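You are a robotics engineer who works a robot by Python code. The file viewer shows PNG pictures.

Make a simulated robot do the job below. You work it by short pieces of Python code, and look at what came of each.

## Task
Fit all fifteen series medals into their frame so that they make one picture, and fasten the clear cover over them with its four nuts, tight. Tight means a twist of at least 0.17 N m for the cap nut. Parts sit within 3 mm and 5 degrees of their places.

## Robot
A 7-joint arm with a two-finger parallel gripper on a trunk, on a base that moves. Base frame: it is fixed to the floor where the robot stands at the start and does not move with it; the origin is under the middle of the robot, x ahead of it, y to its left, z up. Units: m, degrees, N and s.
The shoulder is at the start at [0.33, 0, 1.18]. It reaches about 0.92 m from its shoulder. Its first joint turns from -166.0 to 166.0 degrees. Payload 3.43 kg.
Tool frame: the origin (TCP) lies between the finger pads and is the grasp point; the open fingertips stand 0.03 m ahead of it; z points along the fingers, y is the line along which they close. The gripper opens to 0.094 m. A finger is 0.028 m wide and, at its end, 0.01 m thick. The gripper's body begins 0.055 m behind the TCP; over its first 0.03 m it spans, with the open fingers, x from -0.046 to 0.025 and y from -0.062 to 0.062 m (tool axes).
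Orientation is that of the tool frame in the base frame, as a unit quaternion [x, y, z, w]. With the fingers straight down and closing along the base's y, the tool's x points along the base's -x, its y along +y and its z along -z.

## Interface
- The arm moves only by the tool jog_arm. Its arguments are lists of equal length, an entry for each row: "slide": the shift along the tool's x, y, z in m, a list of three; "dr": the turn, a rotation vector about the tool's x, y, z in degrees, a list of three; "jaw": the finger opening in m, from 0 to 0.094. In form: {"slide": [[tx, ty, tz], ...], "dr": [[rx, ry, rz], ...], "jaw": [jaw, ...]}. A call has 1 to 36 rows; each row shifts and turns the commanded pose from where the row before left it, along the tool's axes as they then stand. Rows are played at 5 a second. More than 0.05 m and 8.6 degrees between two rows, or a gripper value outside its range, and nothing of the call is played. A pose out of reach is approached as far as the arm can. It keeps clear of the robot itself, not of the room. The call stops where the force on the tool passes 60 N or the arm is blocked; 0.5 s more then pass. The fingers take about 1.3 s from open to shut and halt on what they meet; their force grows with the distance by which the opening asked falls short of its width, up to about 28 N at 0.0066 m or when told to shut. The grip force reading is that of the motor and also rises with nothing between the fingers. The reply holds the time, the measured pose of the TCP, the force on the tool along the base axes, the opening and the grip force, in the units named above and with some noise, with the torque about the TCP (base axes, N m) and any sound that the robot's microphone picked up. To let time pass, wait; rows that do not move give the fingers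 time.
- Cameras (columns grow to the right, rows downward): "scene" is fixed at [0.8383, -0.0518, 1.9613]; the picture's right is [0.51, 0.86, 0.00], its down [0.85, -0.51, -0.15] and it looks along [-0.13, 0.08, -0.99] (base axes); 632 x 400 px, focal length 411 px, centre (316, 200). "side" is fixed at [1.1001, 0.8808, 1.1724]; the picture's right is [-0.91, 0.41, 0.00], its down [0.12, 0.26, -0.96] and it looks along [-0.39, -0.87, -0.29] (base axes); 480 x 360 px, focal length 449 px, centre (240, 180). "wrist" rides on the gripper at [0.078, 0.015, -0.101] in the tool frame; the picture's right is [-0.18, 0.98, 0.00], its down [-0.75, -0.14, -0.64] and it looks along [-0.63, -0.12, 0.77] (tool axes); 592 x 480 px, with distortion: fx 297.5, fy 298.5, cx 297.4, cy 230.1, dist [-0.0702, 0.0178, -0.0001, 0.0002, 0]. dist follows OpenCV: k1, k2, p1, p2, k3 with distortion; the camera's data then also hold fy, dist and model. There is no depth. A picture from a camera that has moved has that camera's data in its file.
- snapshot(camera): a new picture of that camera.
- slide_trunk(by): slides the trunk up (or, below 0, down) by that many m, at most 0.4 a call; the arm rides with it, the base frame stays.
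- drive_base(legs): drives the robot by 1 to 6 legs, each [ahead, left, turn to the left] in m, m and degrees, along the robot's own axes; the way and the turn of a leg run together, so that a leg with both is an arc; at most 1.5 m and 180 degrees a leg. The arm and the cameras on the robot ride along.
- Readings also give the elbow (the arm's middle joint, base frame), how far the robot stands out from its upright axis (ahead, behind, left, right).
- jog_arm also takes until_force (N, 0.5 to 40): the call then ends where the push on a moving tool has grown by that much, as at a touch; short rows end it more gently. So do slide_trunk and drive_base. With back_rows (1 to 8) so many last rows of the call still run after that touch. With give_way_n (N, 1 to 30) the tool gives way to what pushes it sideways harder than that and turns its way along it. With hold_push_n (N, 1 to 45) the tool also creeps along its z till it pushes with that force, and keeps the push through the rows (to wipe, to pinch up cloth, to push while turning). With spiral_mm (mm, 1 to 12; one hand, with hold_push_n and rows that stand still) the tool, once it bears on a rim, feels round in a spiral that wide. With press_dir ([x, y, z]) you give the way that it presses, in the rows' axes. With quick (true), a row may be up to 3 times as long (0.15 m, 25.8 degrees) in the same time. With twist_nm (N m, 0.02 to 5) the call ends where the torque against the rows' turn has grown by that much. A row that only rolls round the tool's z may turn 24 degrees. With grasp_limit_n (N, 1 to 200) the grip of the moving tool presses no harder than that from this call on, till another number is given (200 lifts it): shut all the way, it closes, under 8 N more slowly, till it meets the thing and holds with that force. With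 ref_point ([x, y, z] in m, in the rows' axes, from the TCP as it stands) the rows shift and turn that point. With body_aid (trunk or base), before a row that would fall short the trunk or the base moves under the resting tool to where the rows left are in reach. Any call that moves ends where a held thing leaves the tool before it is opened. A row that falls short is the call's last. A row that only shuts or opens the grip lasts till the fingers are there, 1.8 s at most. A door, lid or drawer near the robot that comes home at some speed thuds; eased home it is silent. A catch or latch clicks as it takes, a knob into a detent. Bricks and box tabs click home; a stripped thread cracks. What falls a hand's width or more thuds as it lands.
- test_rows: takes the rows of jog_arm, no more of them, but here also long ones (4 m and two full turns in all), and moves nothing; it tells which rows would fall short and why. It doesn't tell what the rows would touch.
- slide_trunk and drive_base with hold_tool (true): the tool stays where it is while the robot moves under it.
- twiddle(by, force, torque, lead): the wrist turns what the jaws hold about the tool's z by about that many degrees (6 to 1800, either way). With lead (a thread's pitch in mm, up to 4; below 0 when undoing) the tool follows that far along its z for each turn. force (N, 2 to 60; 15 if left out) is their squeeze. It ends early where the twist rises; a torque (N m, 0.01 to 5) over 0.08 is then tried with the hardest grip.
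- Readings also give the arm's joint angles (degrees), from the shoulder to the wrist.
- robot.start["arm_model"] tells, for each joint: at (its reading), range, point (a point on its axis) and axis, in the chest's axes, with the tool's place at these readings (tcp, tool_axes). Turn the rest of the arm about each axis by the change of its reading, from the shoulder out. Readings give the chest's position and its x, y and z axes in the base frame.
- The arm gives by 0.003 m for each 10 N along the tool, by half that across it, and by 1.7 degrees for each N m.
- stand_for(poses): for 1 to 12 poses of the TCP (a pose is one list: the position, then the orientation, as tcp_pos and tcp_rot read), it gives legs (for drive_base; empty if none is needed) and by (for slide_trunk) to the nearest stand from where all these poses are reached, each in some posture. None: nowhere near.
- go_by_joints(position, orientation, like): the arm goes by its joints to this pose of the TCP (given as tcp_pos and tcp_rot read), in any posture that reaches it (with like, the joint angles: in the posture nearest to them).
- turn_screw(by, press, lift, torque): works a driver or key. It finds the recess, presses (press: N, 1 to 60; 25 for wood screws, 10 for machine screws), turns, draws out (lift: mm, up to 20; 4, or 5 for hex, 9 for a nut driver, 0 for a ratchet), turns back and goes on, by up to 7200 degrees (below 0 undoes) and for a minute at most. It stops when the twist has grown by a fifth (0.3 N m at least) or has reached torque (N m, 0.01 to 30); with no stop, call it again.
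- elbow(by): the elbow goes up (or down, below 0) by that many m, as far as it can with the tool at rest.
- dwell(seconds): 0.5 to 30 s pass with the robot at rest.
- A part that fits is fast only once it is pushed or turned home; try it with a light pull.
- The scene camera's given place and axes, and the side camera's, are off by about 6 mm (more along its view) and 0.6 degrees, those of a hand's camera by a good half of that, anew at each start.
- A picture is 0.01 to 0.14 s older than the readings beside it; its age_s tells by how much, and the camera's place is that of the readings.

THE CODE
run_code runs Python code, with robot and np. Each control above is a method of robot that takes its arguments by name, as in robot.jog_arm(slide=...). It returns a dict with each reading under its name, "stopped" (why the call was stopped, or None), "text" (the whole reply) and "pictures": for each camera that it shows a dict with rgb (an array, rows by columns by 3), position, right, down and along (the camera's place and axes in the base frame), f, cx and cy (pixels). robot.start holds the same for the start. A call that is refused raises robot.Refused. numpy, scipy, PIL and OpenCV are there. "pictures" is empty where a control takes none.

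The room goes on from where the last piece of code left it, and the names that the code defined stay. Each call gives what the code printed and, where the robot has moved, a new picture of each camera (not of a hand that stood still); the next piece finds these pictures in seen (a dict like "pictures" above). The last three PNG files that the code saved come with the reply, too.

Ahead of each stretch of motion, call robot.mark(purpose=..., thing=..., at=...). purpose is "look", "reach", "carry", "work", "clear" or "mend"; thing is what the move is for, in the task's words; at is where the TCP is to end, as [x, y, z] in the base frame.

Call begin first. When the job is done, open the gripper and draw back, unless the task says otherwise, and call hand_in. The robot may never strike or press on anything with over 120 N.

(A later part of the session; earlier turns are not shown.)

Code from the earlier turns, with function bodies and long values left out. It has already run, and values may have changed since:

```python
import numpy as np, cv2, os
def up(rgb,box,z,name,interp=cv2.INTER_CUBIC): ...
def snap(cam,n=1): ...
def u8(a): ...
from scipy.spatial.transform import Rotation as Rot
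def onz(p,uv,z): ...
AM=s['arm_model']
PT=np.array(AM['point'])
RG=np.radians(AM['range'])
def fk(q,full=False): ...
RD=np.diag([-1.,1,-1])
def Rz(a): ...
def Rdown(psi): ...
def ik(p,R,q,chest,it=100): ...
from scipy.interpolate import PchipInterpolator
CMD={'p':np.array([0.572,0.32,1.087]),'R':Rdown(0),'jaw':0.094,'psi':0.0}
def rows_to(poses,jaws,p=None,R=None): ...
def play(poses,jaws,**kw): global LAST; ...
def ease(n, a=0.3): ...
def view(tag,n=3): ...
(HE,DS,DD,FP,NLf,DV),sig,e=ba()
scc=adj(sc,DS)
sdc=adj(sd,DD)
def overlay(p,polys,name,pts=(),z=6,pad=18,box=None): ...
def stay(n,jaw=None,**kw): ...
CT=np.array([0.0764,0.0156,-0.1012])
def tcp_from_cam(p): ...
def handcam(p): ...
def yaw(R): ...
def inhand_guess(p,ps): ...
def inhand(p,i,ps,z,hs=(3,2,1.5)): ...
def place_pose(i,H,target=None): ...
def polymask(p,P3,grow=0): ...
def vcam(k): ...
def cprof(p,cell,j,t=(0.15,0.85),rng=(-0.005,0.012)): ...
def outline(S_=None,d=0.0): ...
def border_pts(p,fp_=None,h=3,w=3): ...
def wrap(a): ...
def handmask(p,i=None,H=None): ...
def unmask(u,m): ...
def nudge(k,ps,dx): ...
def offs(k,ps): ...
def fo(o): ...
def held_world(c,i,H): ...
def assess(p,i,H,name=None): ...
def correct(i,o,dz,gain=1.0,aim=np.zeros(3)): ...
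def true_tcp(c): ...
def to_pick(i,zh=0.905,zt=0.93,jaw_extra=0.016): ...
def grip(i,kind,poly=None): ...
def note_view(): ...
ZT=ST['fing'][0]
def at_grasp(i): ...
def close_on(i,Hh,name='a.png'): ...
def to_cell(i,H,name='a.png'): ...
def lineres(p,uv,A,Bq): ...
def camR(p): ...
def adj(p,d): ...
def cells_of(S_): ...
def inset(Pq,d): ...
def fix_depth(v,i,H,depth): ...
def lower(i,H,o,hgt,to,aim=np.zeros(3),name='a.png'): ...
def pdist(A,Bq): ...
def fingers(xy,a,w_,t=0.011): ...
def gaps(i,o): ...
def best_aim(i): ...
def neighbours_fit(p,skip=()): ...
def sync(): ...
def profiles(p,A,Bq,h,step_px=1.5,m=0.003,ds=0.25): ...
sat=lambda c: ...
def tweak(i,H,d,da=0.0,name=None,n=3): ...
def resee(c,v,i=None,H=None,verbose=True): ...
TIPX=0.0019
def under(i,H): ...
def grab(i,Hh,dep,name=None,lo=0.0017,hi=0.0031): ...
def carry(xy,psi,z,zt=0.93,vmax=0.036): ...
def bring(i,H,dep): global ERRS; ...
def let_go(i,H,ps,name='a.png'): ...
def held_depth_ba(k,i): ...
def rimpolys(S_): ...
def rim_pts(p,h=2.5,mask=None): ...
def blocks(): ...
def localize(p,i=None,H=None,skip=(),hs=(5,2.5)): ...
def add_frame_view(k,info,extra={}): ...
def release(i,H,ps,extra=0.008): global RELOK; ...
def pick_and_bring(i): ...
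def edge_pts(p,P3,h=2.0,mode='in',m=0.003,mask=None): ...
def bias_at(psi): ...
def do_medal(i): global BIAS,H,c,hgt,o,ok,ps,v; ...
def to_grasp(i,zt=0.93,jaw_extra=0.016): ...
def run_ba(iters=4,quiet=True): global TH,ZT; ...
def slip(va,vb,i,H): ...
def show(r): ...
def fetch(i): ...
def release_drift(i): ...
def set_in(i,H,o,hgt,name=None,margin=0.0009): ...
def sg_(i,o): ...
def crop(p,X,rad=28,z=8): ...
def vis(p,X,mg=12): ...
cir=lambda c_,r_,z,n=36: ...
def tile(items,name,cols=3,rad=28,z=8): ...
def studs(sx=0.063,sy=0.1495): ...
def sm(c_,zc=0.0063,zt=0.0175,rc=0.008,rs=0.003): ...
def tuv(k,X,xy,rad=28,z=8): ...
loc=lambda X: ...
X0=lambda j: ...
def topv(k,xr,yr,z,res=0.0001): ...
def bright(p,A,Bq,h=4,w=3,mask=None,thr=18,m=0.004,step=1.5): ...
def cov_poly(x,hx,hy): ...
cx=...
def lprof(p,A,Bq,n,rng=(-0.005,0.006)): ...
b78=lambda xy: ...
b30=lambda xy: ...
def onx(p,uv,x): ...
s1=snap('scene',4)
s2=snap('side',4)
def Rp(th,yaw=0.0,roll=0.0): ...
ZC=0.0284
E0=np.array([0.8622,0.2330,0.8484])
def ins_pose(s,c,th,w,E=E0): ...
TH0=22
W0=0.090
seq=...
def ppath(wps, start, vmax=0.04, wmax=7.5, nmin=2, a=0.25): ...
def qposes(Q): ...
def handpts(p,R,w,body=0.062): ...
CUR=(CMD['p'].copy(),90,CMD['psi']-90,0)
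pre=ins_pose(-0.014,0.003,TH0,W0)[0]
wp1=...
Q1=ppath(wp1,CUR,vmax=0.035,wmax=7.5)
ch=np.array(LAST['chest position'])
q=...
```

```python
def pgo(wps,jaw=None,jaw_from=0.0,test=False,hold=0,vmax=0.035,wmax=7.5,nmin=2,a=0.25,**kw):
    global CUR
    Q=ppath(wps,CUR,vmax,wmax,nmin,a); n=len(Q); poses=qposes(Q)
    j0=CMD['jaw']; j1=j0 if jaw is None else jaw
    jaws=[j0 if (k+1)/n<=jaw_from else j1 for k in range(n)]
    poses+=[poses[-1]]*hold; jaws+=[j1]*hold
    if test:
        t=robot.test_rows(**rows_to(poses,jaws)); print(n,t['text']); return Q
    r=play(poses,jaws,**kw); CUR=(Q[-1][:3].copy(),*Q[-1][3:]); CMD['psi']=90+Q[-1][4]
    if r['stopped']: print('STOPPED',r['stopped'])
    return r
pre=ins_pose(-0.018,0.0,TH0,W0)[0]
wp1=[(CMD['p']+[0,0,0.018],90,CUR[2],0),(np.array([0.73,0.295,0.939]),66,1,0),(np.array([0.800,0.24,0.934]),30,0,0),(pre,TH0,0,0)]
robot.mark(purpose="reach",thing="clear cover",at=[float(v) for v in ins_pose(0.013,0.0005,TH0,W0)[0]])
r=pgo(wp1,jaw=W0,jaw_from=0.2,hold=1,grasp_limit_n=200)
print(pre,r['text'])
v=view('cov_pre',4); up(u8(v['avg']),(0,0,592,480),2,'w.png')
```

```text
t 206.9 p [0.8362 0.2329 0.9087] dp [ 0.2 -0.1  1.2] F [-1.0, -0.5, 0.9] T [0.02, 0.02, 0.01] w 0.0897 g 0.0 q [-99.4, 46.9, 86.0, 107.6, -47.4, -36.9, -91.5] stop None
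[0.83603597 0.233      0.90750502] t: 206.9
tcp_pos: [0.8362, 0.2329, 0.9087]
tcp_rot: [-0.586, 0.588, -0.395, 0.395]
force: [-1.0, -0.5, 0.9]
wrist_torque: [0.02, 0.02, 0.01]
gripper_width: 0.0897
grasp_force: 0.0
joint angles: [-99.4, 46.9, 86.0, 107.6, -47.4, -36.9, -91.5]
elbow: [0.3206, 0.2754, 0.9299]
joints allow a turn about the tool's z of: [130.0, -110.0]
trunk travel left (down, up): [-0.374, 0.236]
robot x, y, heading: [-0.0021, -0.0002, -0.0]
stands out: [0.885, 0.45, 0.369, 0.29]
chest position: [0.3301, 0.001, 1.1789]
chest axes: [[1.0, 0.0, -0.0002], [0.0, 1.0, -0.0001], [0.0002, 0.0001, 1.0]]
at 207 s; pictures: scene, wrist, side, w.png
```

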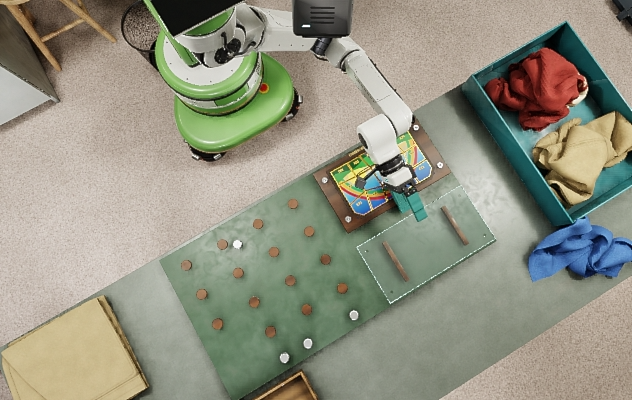

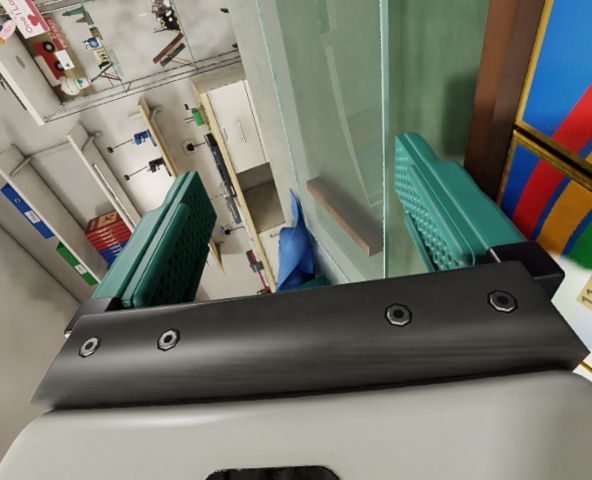

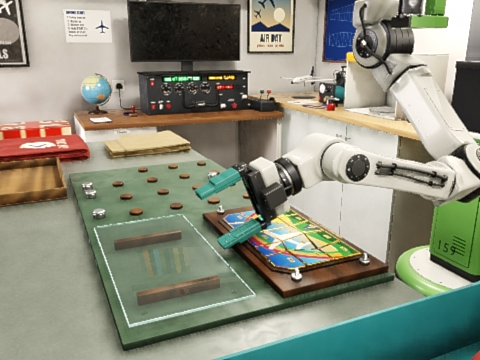

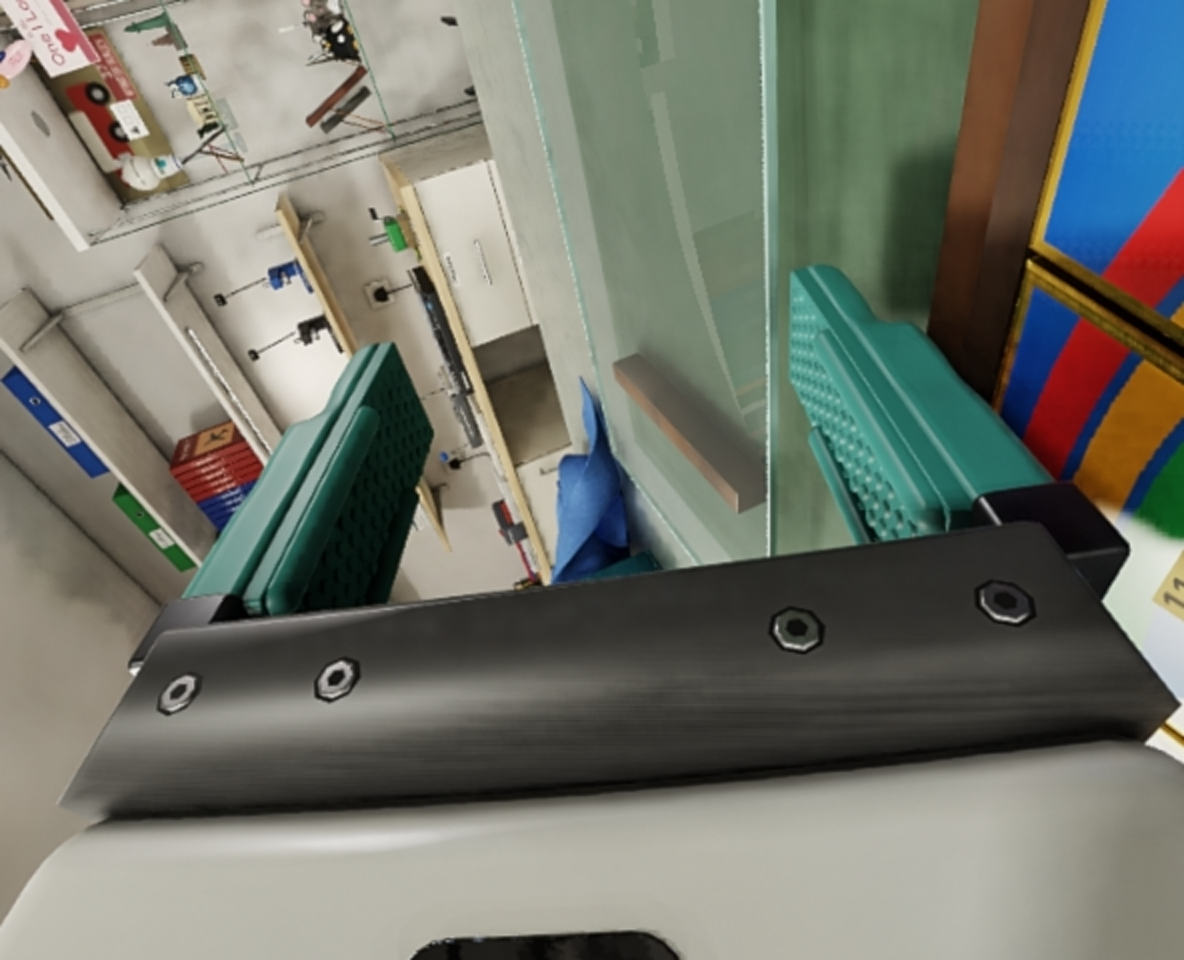

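```python
def avgcam(n=12):
    P=[];Rs=[];ims=[];TP=[];TQ=[]
    for i in range(n):
        r=robot.snapshot(camera='wrist'); p=r['pictures']['wrist']; P.append(p['position']); Rs.append(camR(p)); ims.append(p['rgb'].astype(np.float32))
    p=dict(p); p.pop('_R',None); p['position']=np.mean(P,0); Rm=Rot.from_matrix(np.array(Rs)).mean().as_matrix(); p['right'],p['down'],p['along']=Rm; p['avg']=np.mean(ims,0)
    print('pos sd',np.round(np.std(P,0)*1e3,2)); return p
va=avgcam(12); c=adj(va,HE); tp,tR=true_tcp(c)
print('tcp-cmd',np.round((tp-CMD['p'])*1e3,2),'rot',np.round(np.degrees(Rot.from_matrix(tR@CMD['R'].T).as_rotvec()),2))
def yl(x,z,y0=0.16,y1=0.40): return np.array([[x,y0,z],[x,y1,z]])
def fingerpoly(p,R,w,x,sg=1):
    prof=[(0.0008,-0.044),(0.0008,0.0265),(0.010,0.0265),(0.010,0),(0.0143,-0.002),(0.0143,-0.044)]
    return p+np.array([[x,sg*(w/2+y),z] for y,z in prof])@R.T
LN=[yl(0.8622,0.8514),yl(0.8622,0.8484),yl(0.819,0.8463),yl(0.8073,0.8501),yl(0.7994,0.8526),yl(1.032,0.8514),fingerpoly(tp,tR,0.09,0.014),fingerpoly(tp,tR,0.09,-0.014),
    np.array([[0.887,0.322,0.8484],[1.007,0.322,0.8484],[1.007,0.322,0.8333],[0.887,0.322,0.8333]])]
overlay(c,LN,'o.png',box=(250,0,592,300),z=4)
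s2=snap('side',6); sdn=dict(sdc); sdn['avg']=s2['avg']
overlay(sdn,[fingerpoly(tp,tR,0.09,-0.014),fingerpoly(tp,tR,0.09,-0.014,-1),cov_poly(cx,0.0849,0.1678)],'o2.png',box=(170,150,310,280),z=8)
```

```text
pos sd [0. 0. 0.]
tcp-cmd [ 2.89 -1.09  1.25] rot [ 67.6   -0.18 166.78]
at 207 s; pictures: o.png, o2.png
```

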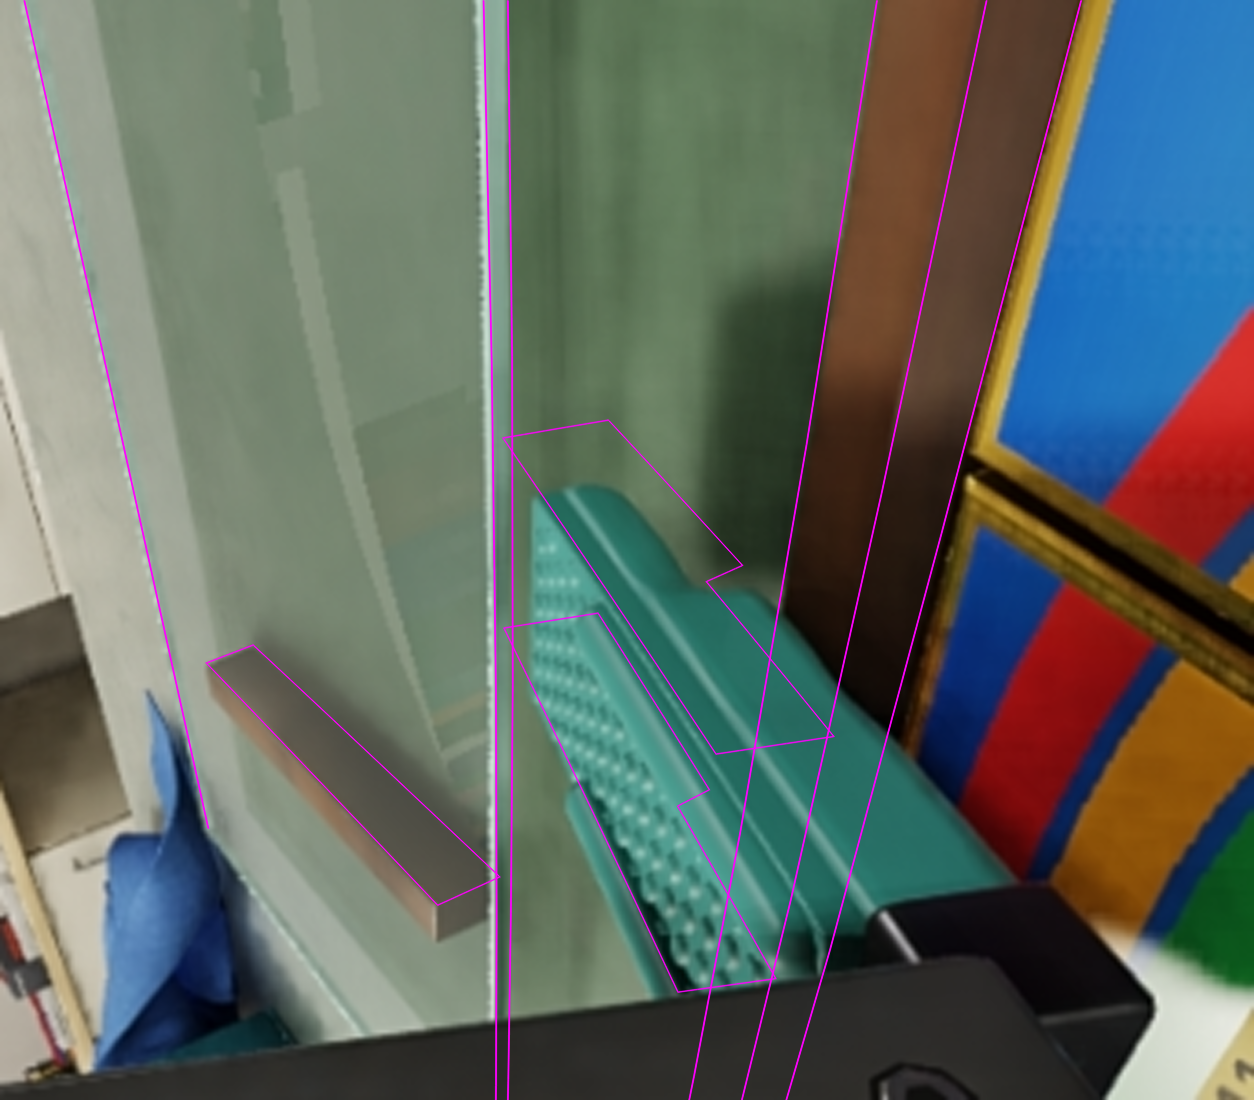

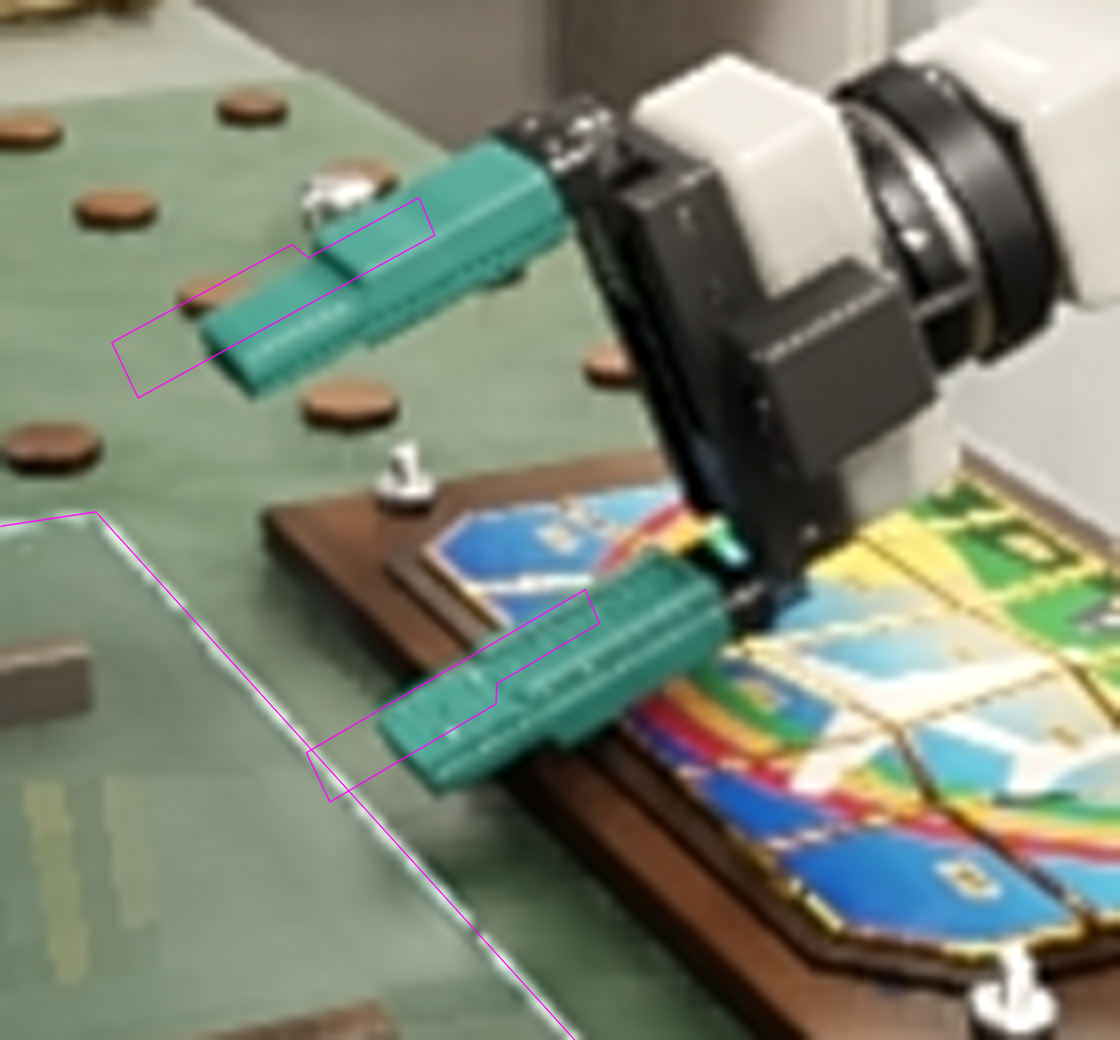

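```python
print(HE, CT)
print(np.round((tcp_from_cam(va)[0]-CMD['p'])*1e3,2), np.round((tcp_from_cam(v)[0]-CMD['p'])*1e3,2))
def ttcp(c):
    p_,Rw=true_tcp(c); return p_,Rw@RD
tp,tR=ttcp(c); print(np.round(np.degrees(Rot.from_matrix(tR@CMD['R'].T).as_rotvec()),2))
overlay(sdn,[fingerpoly(tp,tR,0.09,-0.014),fingerpoly(tp,tR,0.09,-0.014,-1),cov_poly(cx,0.0849,0.1678)],'o2.png',box=(170,150,310,280),z=8)
LN=LN[:6]+[fingerpoly(tp,tR,0.09,0.014),fingerpoly(tp,tR,0.09,-0.014),LN[-1]]
overlay(c,LN,'o.png',box=(350,90,560,290),z=6)
```

```text
[-0.00166089  0.00184043  0.00867025  0.00065134  0.00398418  0.00491017] [ 0.0764  0.0156 -0.1012]
[ 2.89 -1.09  1.25] [ 2.89 -1.09  1.25]
[ 0.09  0.13 -0.08]
at 207 s; pictures: o2.png, o.png
```

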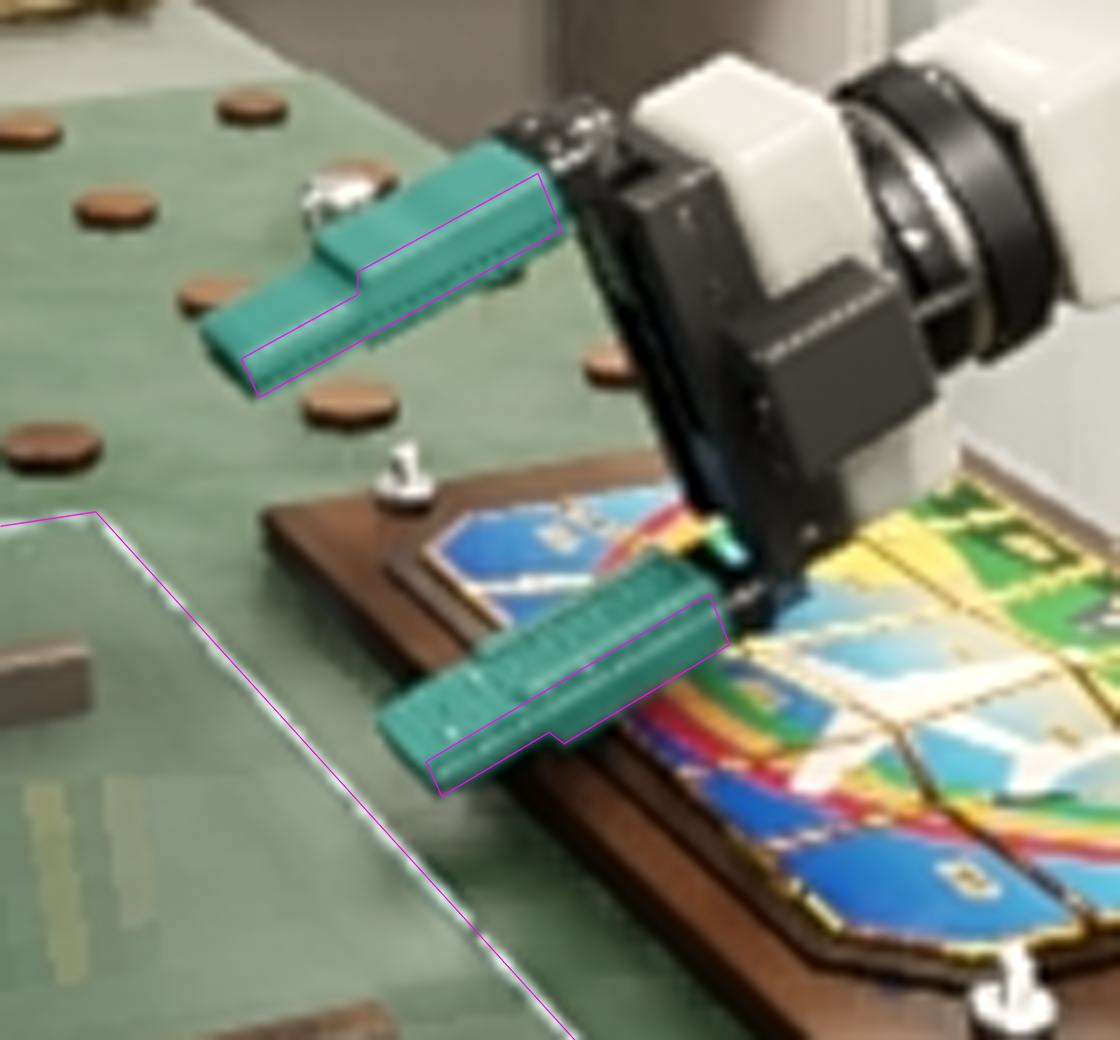

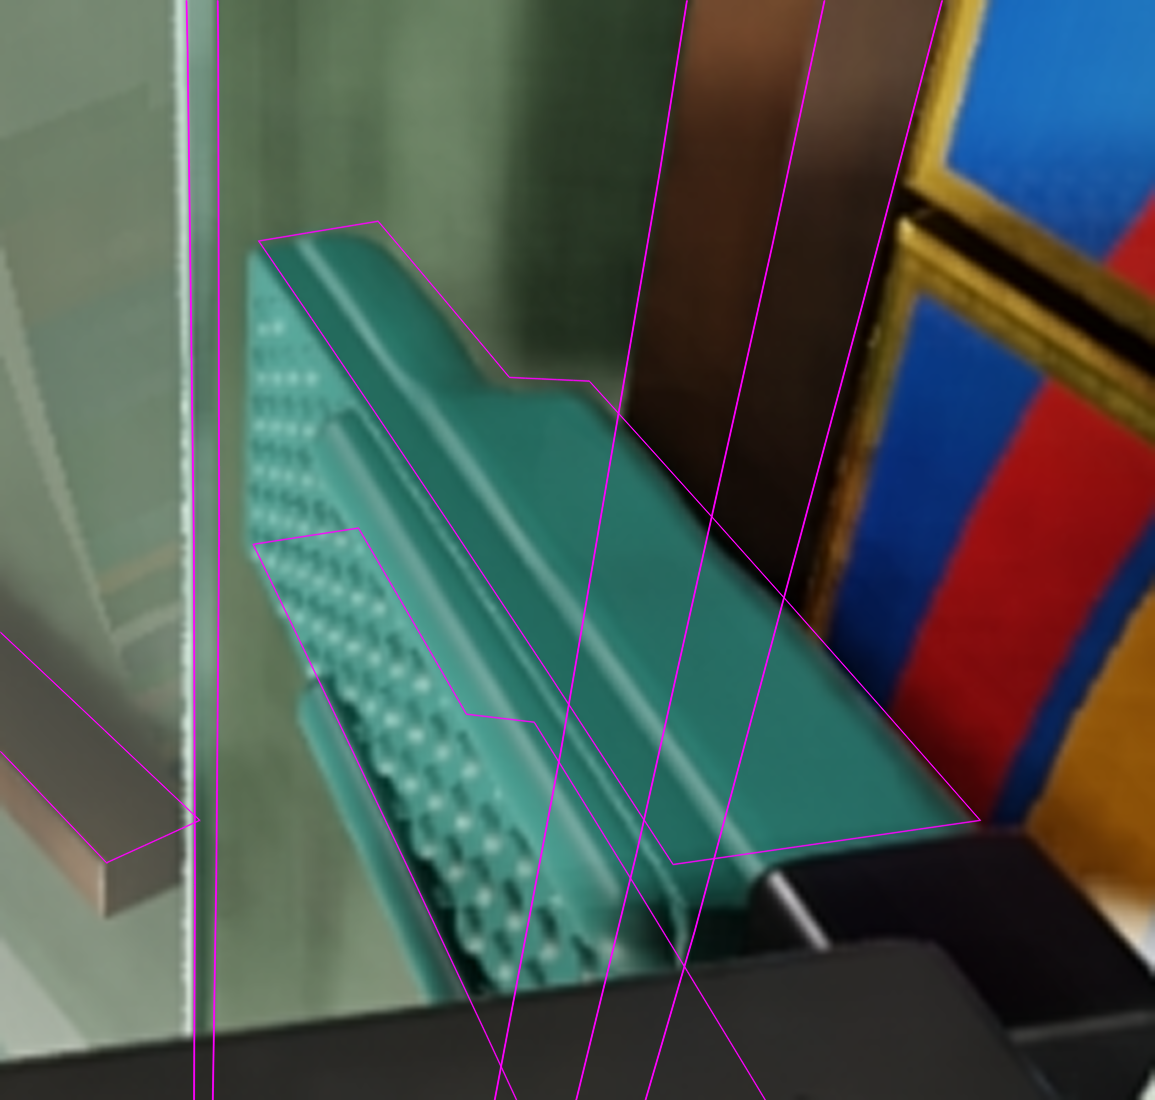

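```python
ERR=tp-CMD['p']; ERR[1]=-0.0011; print(ERR)
wp=[(ins_pose(s_,c_,TH0,W0)[0]-ERR,TH0,0,0) for s_,c_ in ((-0.004,0.0018),(0.004,0.0018),(0.015,0.0003))]
r=pgo(wp,vmax=0.005,hold=3,until_force=5)
print(r['text'])
va=avgcam(6); c=adj(va,HE); tp,tR=ttcp(c); print(np.round((tp-CMD['p'])*1e3,2))
LN=LN[:6]+[fingerpoly(tp,tR,0.09,0.014),fingerpoly(tp,tR,0.09,-0.014),LN[-1]]
overlay(c,LN,'o.png',box=(300,40,592,300),z=4.5)
```

```text
[ 0.0028861  -0.0011      0.00124684]
t 209.3 p [0.8629 0.2347 0.8951] dp [-0.7  0.6  1.5] F [0.14, 0.04, -0.1] T [0.02, 0.02, 0.01] w 0.0897 g 0.0 q [-94.2, 46.5, 83.9, 101.9, -47.0, -34.7, -90.6] stop None
t: 209.3
tcp_pos: [0.8629, 0.2347, 0.8951]
tcp_rot: [-0.587, 0.587, -0.395, 0.394]
force: [-0.3, 0.6, 0.5]
mean force: [0.14, 0.04, -0.1]
wrist_torque: [0.02, 0.02, 0.01]
gripper_width: 0.0897
grasp_force: 0.0
joint angles: [-94.2, 46.5, 83.9, 101.9, -47.0, -34.7, -90.6]
elbow: [0.349, 0.2733, 0.9282]
joints allow a turn about the tool's z of: [130.0, -110.0]
trunk travel left (down, up): [-0.374, 0.236]
robot x, y, heading: [-0.0021, -0.0002, -0.0]
stands out: [0.912, 0.45, 0.368, 0.29]
chest position: [0.3301, 0.001, 1.1789]
chest axes: [[1.0, 0.0, -0.0002], [0.0, 1.0, -0.0001], [0.0002, 0.0001, 1.0]]
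pos sd [0. 0. 0.]
[ 1.37 -0.41  2.12]
at 209 s; pictures: scene, wrist, side, o.png
```

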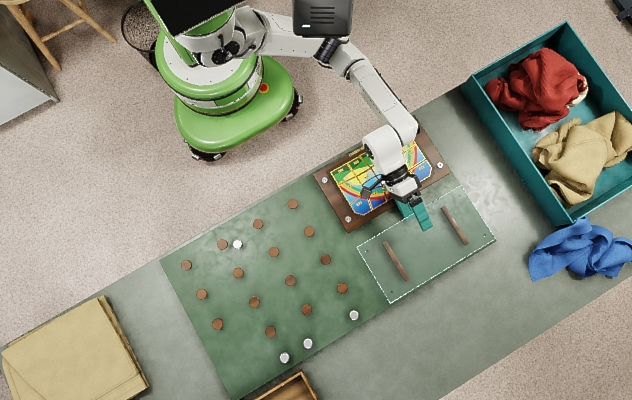

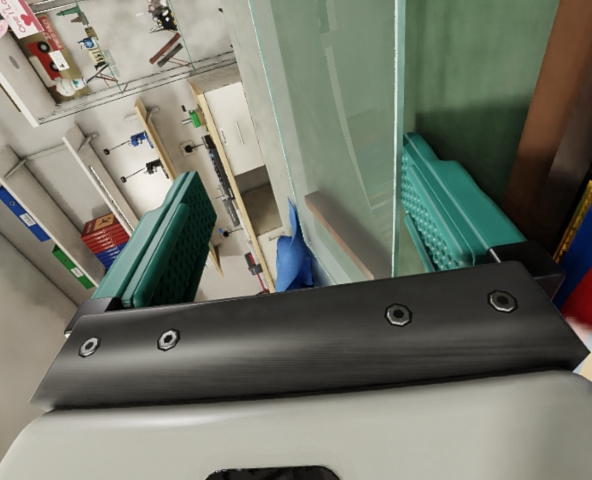

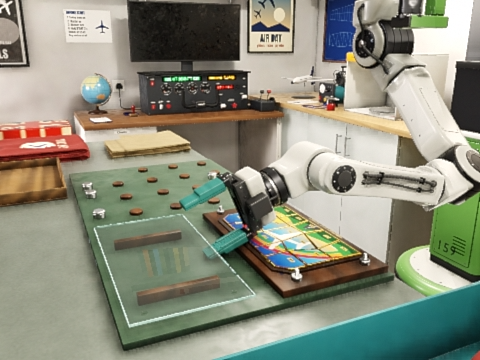

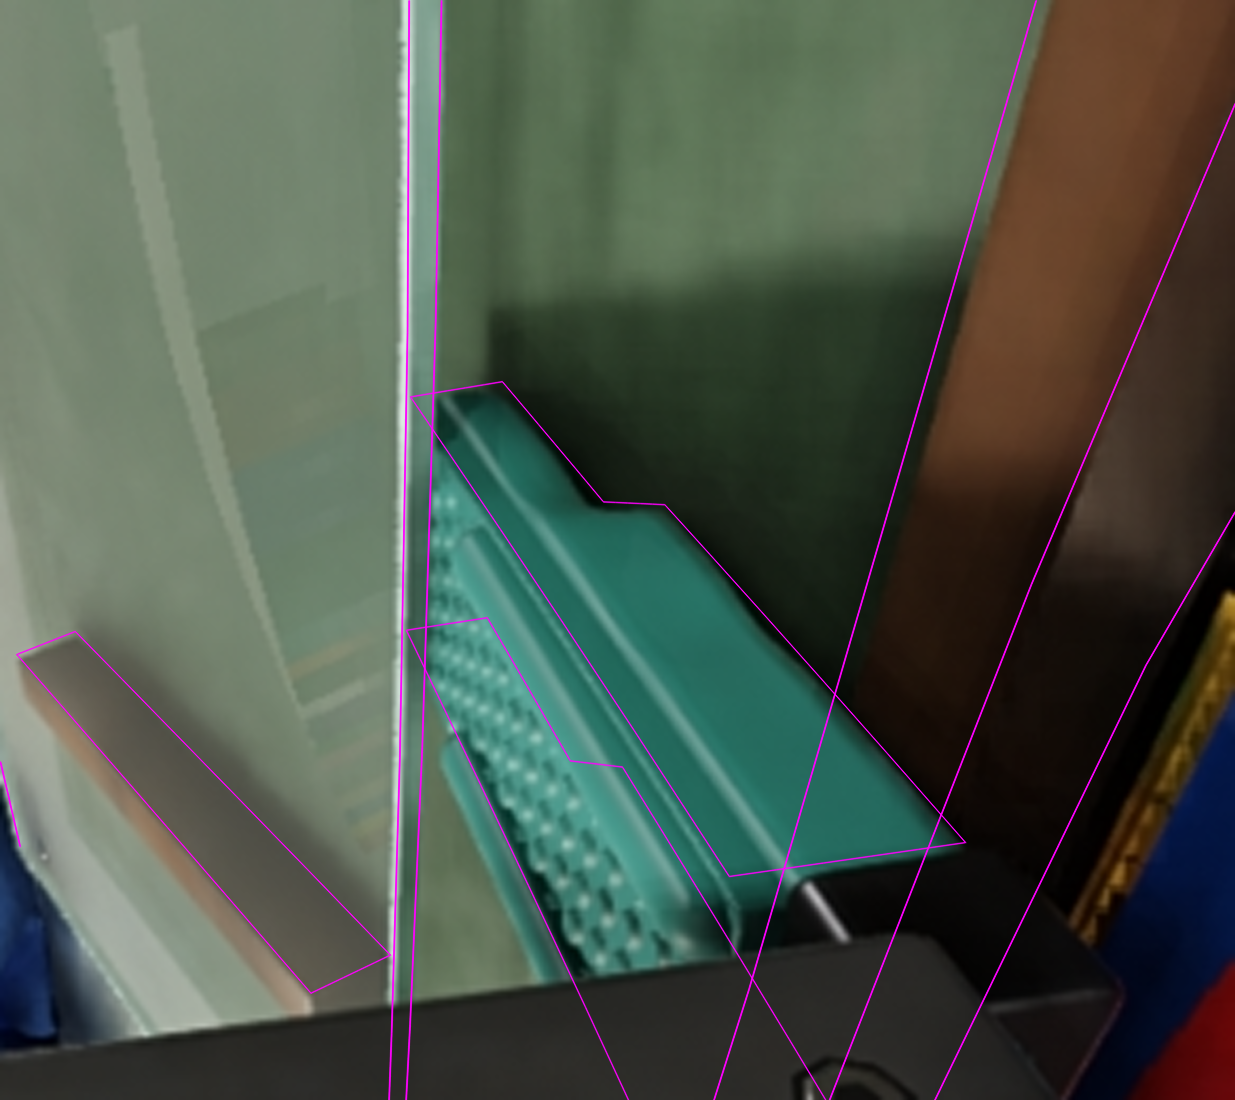

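```python
r=stay(1,jaw=0.0,grasp_limit_n=200)
print(r['text'])
va=avgcam(4); c=adj(va,HE); tp,tR=ttcp(c); print(np.round((tp-CMD['p'])*1e3,2))
up(u8(va['avg']),(0,0,592,480),2,'w.png')
s2=snap('side',4); up(u8(s2['avg']),(60,130,400,350),4,'side.png')
```

```text
t 210.9 p [0.8648 0.2343 0.8964] dp [1.2 0.2 2.8] F [0.08, -0.05, -0.03] T [-0.01, -0.37, -0.02] w 0.0031 g 27.9 q [-94.2, 46.3, 83.9, 101.9, -47.0, -34.2, -90.4] stop None
t: 210.9
tcp_pos: [0.8648, 0.2343, 0.8964]
tcp_rot: [-0.584, 0.585, -0.398, 0.397]
force: [0.9, -0.7, 2.1]
mean force: [0.08, -0.05, -0.03]
wrist_torque: [-0.01, -0.37, -0.02]
gripper_width: 0.0031
grasp_force: 27.9
joint angles: [-94.2, 46.3, 83.9, 101.9, -47.0, -34.2, -90.4]
elbow: [0.3472, 0.2736, 0.9272]
joints allow a turn about the tool's z of: [130.0, -110.0]
trunk travel left (down, up): [-0.374, 0.236]
robot x, y, heading: [-0.0021, -0.0002, -0.0]
stands out: [0.897, 0.45, 0.367, 0.29]
chest position: [0.33, 0.001, 1.179]
chest axes: [[1.0, 0.0, -0.0001], [0.0, 1.0, -0.0001], [0.0001, 0.0001, 1.0]]
pos sd [0. 0. 0.]
[ 2.7  -1.21  1.87]
at 211 s; pictures: scene, wrist, side, w.png, side.png
```

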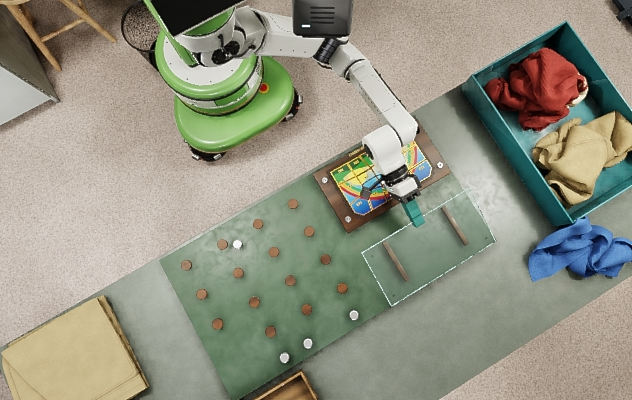

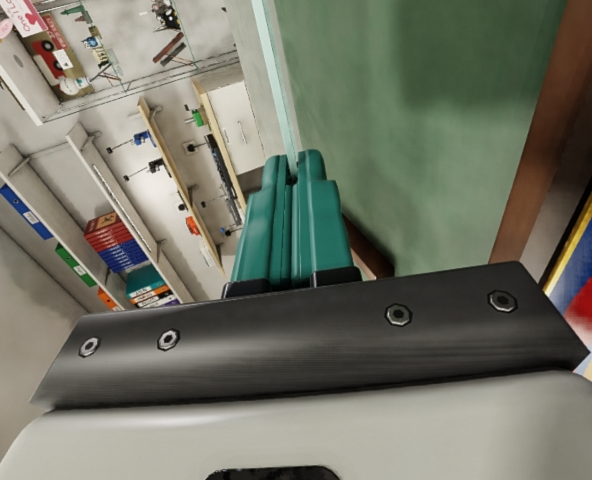

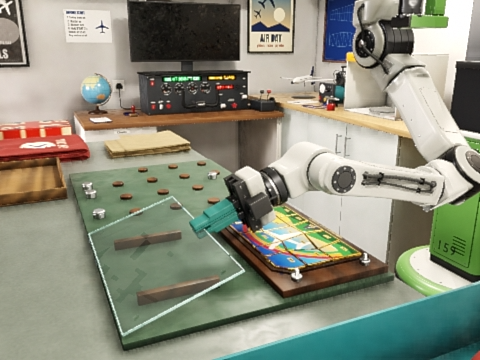

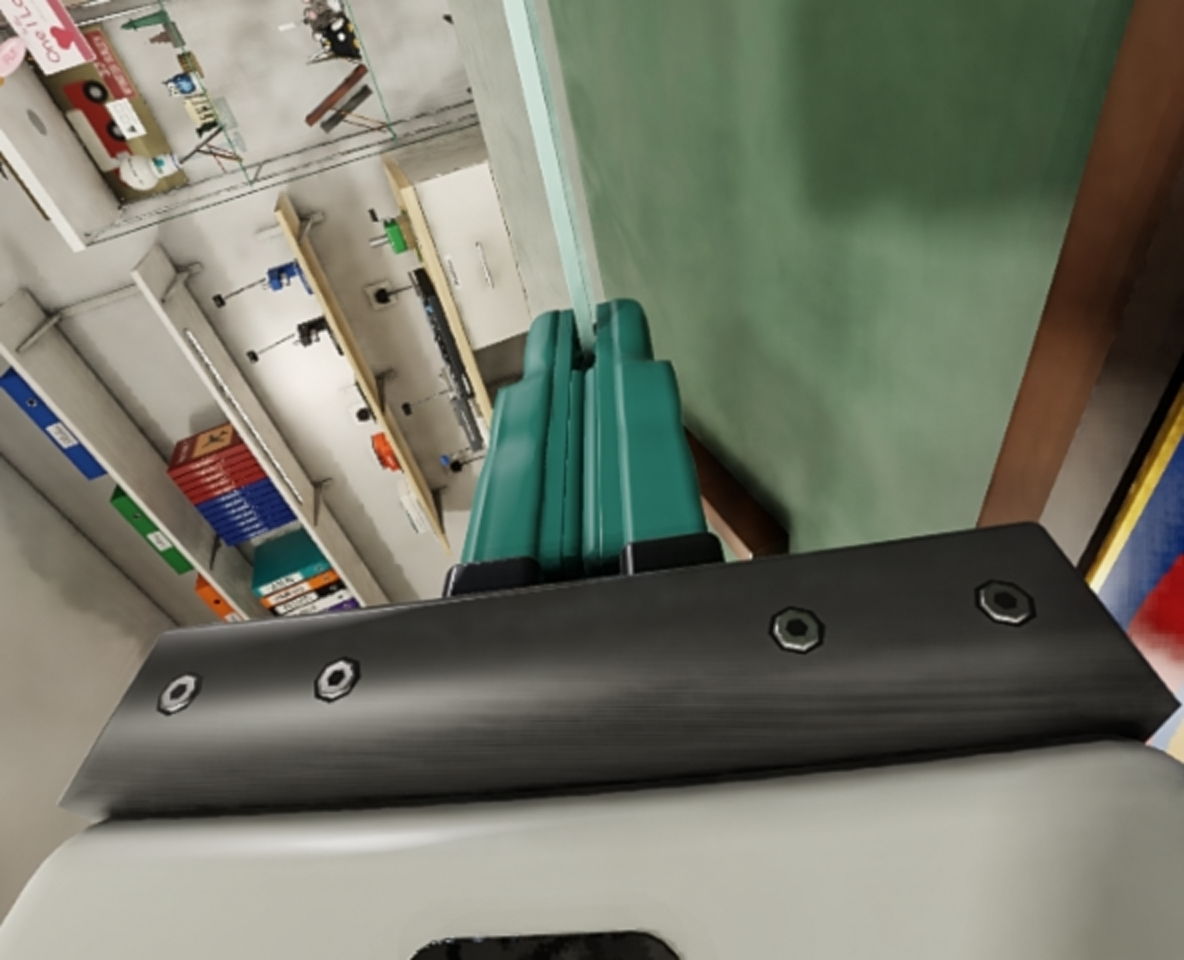

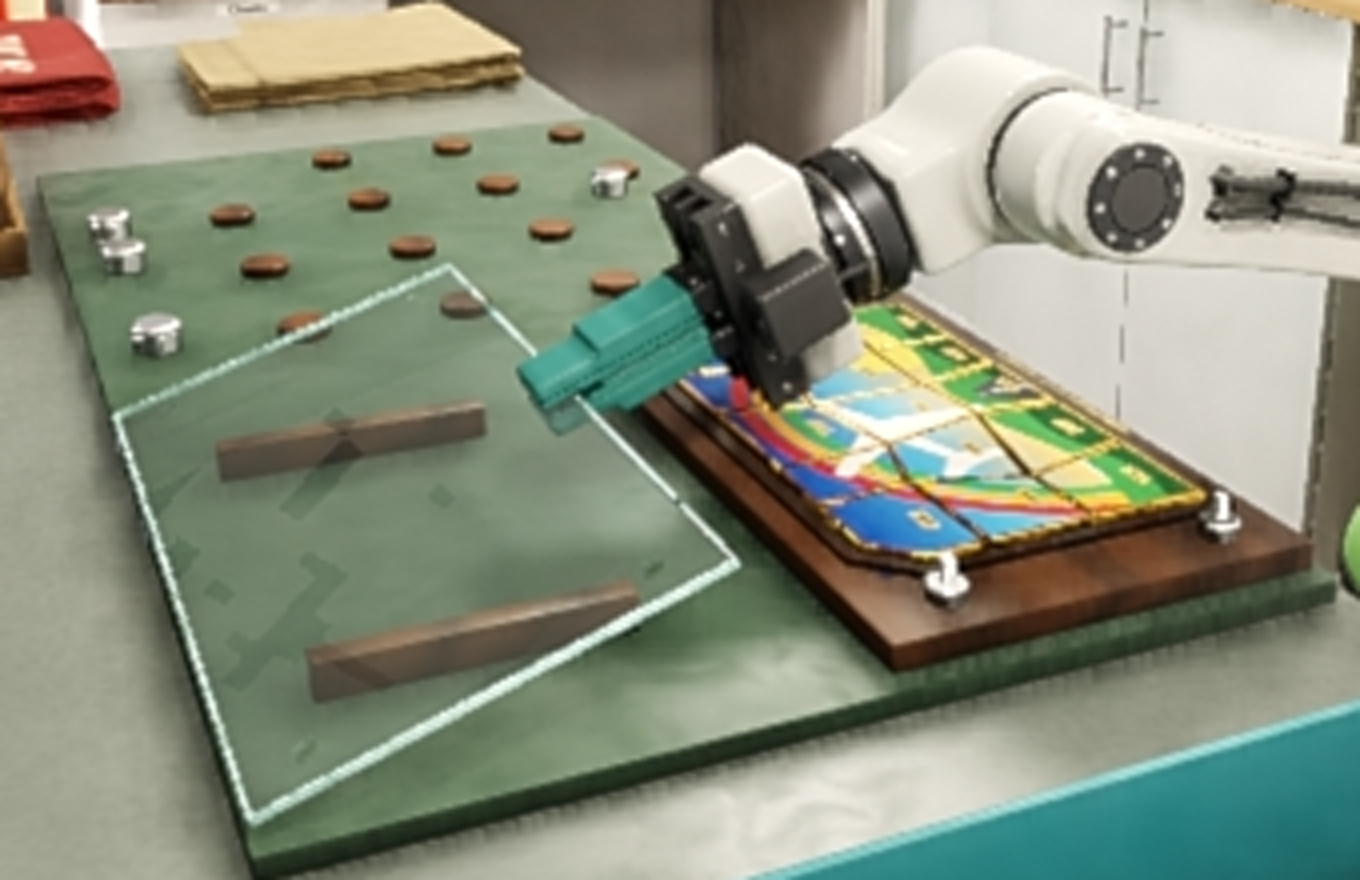

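```python
p0=CMD['p'].copy()
wp=[(p0+[-0.003,0,0.018],16,0,0),(np.array([0.825,0.234,0.928]),7,0,0),(np.array([0.72,0.234,0.930]),2,0,0),(np.array([0.645,0.234,0.920]),0,0,0),(np.array([0.6240,0.234,0.884]),0,0,0)]
Q=pgo(wp,vmax=0.024,wmax=4,test=True)
for p_,R_ in qposes(Q):
    far=p_+R_@np.array([0,0.0015+0.17*np.sin(np.radians(3)),0.0134+0.17]); H_=handpts(p_,R_,0.003); k=H_[:,2].argmin()
    print(np.round(p_,3),'far edge',np.round(far,3),'low',np.round(H_[k],3))
```

```text
17 every row is in reach
[0.864 0.234 0.896] far edge [1.031 0.234 0.82 ] low [0.79  0.28  0.858]
[0.863 0.234 0.902] far edge [1.033 0.234 0.832] low [0.791 0.28  0.862]
[0.861 0.234 0.911] far edge [1.034 0.234 0.849] low [0.791 0.28  0.867]
[0.854 0.234 0.919] far edge [1.03  0.234 0.868] low [0.786 0.28  0.87 ]
[0.838 0.234 0.926] far edge [1.018 0.234 0.887] low [0.774 0.28  0.873]
[0.816 0.234 0.928] far edge [0.997 0.234 0.898] low [0.754 0.28  0.873]
[0.793 0.234 0.929] far edge [0.975 0.234 0.904] low [0.733 0.28  0.872]
[0.77  0.234 0.93 ] far edge [0.953 0.234 0.907] low [0.712 0.28  0.871]
[0.748 0.234 0.93 ] far edge [0.93  0.234 0.91 ] low [0.69  0.28  0.871]
[0.725 0.234 0.93 ] far edge [0.908 0.234 0.913] low [0.668 0.28  0.87 ]
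[0.702 0.234 0.929] far edge [0.885 0.234 0.915] low [0.646 0.28  0.869]
[0.68  0.234 0.927] far edge [0.863 0.234 0.915] low [0.624 0.28  0.866]
[0.657 0.234 0.924] far edge [0.841 0.234 0.913] low [0.602 0.28  0.862]
[0.638 0.234 0.915] far edge [0.822 0.234 0.904] low [0.583 0.28  0.853]
[0.629 0.234 0.899] far edge [0.813 0.234 0.889] low [0.574 0.28  0.837]
[0.625 0.234 0.888] far edge [0.809 0.234 0.878] low [0.57  0.28  0.826]
[0.624 0.234 0.884] far edge [0.807 0.234 0.874] low [0.569 0.28  0.822]
at 211 s; pictures: scene, wrist, side
```

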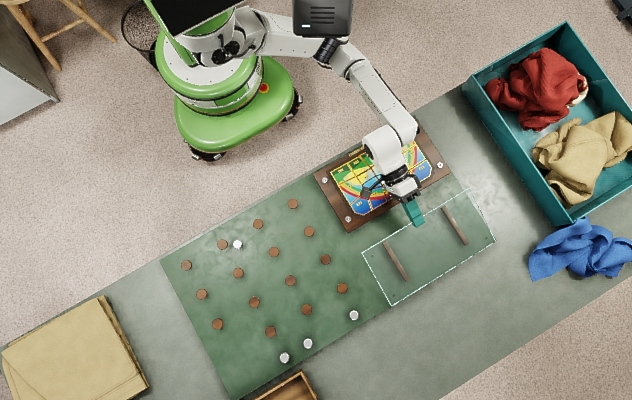

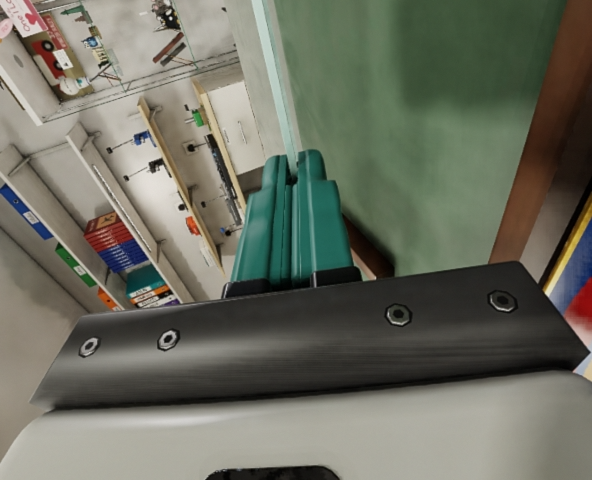

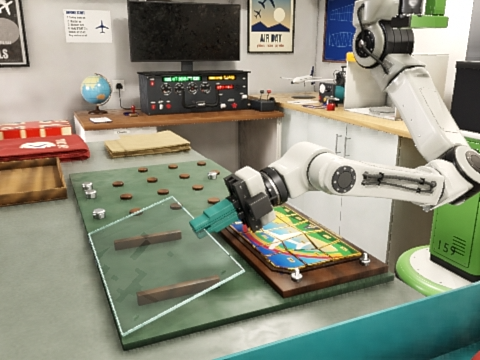

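```python
wp[-1]=(np.array([0.6240,0.234,0.887]),0,0,0)
robot.mark(purpose="carry",thing="clear cover",at=[0.624,0.234,0.865])
r=pgo(wp,vmax=0.022,wmax=4,hold=3)
print(r['text'])
va=avgcam(4); c=adj(va,HE); tp,tR=ttcp(c); print(np.round((tp-CMD['p'])*1e3,2))
up(u8(va['avg']),(0,0,592,480),2,'w.png')
s2=snap('side',8); up(u8(s2['avg']),(170,140,450,330),5,'side.png')
s1=snap('scene',8); up(u8(s1['avg']),(290,90,480,250),7,'scene.png')
```

```text
t 215.2 p [0.6244 0.2343 0.8888] dp [0.4 0.3 1.8] F [0.14, 0.04, -1.94] T [-0.02, 0.19, -0.04] w 0.0025 g 28.0 q [-133.2, 69.6, 128.4, 118.5, -49.9, 19.8, -91.3] stop None
t: 215.2
tcp_pos: [0.6244, 0.2343, 0.8888]
tcp_rot: [-0.501, 0.503, -0.498, 0.498]
force: [0.6, 0.6, -1.5]
mean force: [0.14, 0.04, -1.94]
wrist_torque: [-0.02, 0.19, -0.04]
gripper_width: 0.0025
grasp_force: 28.0
joint angles: [-133.2, 69.6, 128.4, 118.5, -49.9, 19.8, -91.3]
elbow: [0.1182, 0.2678, 1.0287]
joints allow a turn about the tool's z of: [360.0, -100.0]
trunk travel left (down, up): [-0.374, 0.236]
robot x, y, heading: [-0.0021, -0.0002, -0.0]
stands out: [0.655, 0.45, 0.365, 0.29]
chest position: [0.33, 0.0011, 1.179]
chest axes: [[1.0, 0.0, -0.0001], [0.0, 1.0, -0.0001], [0.0001, 0.0001, 1.0]]
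pos sd [0. 0. 0.]
[ 0.99 -0.73  2.13]
at 215 s; pictures: scene, wrist, side, w.png, side.png, scene.png
```

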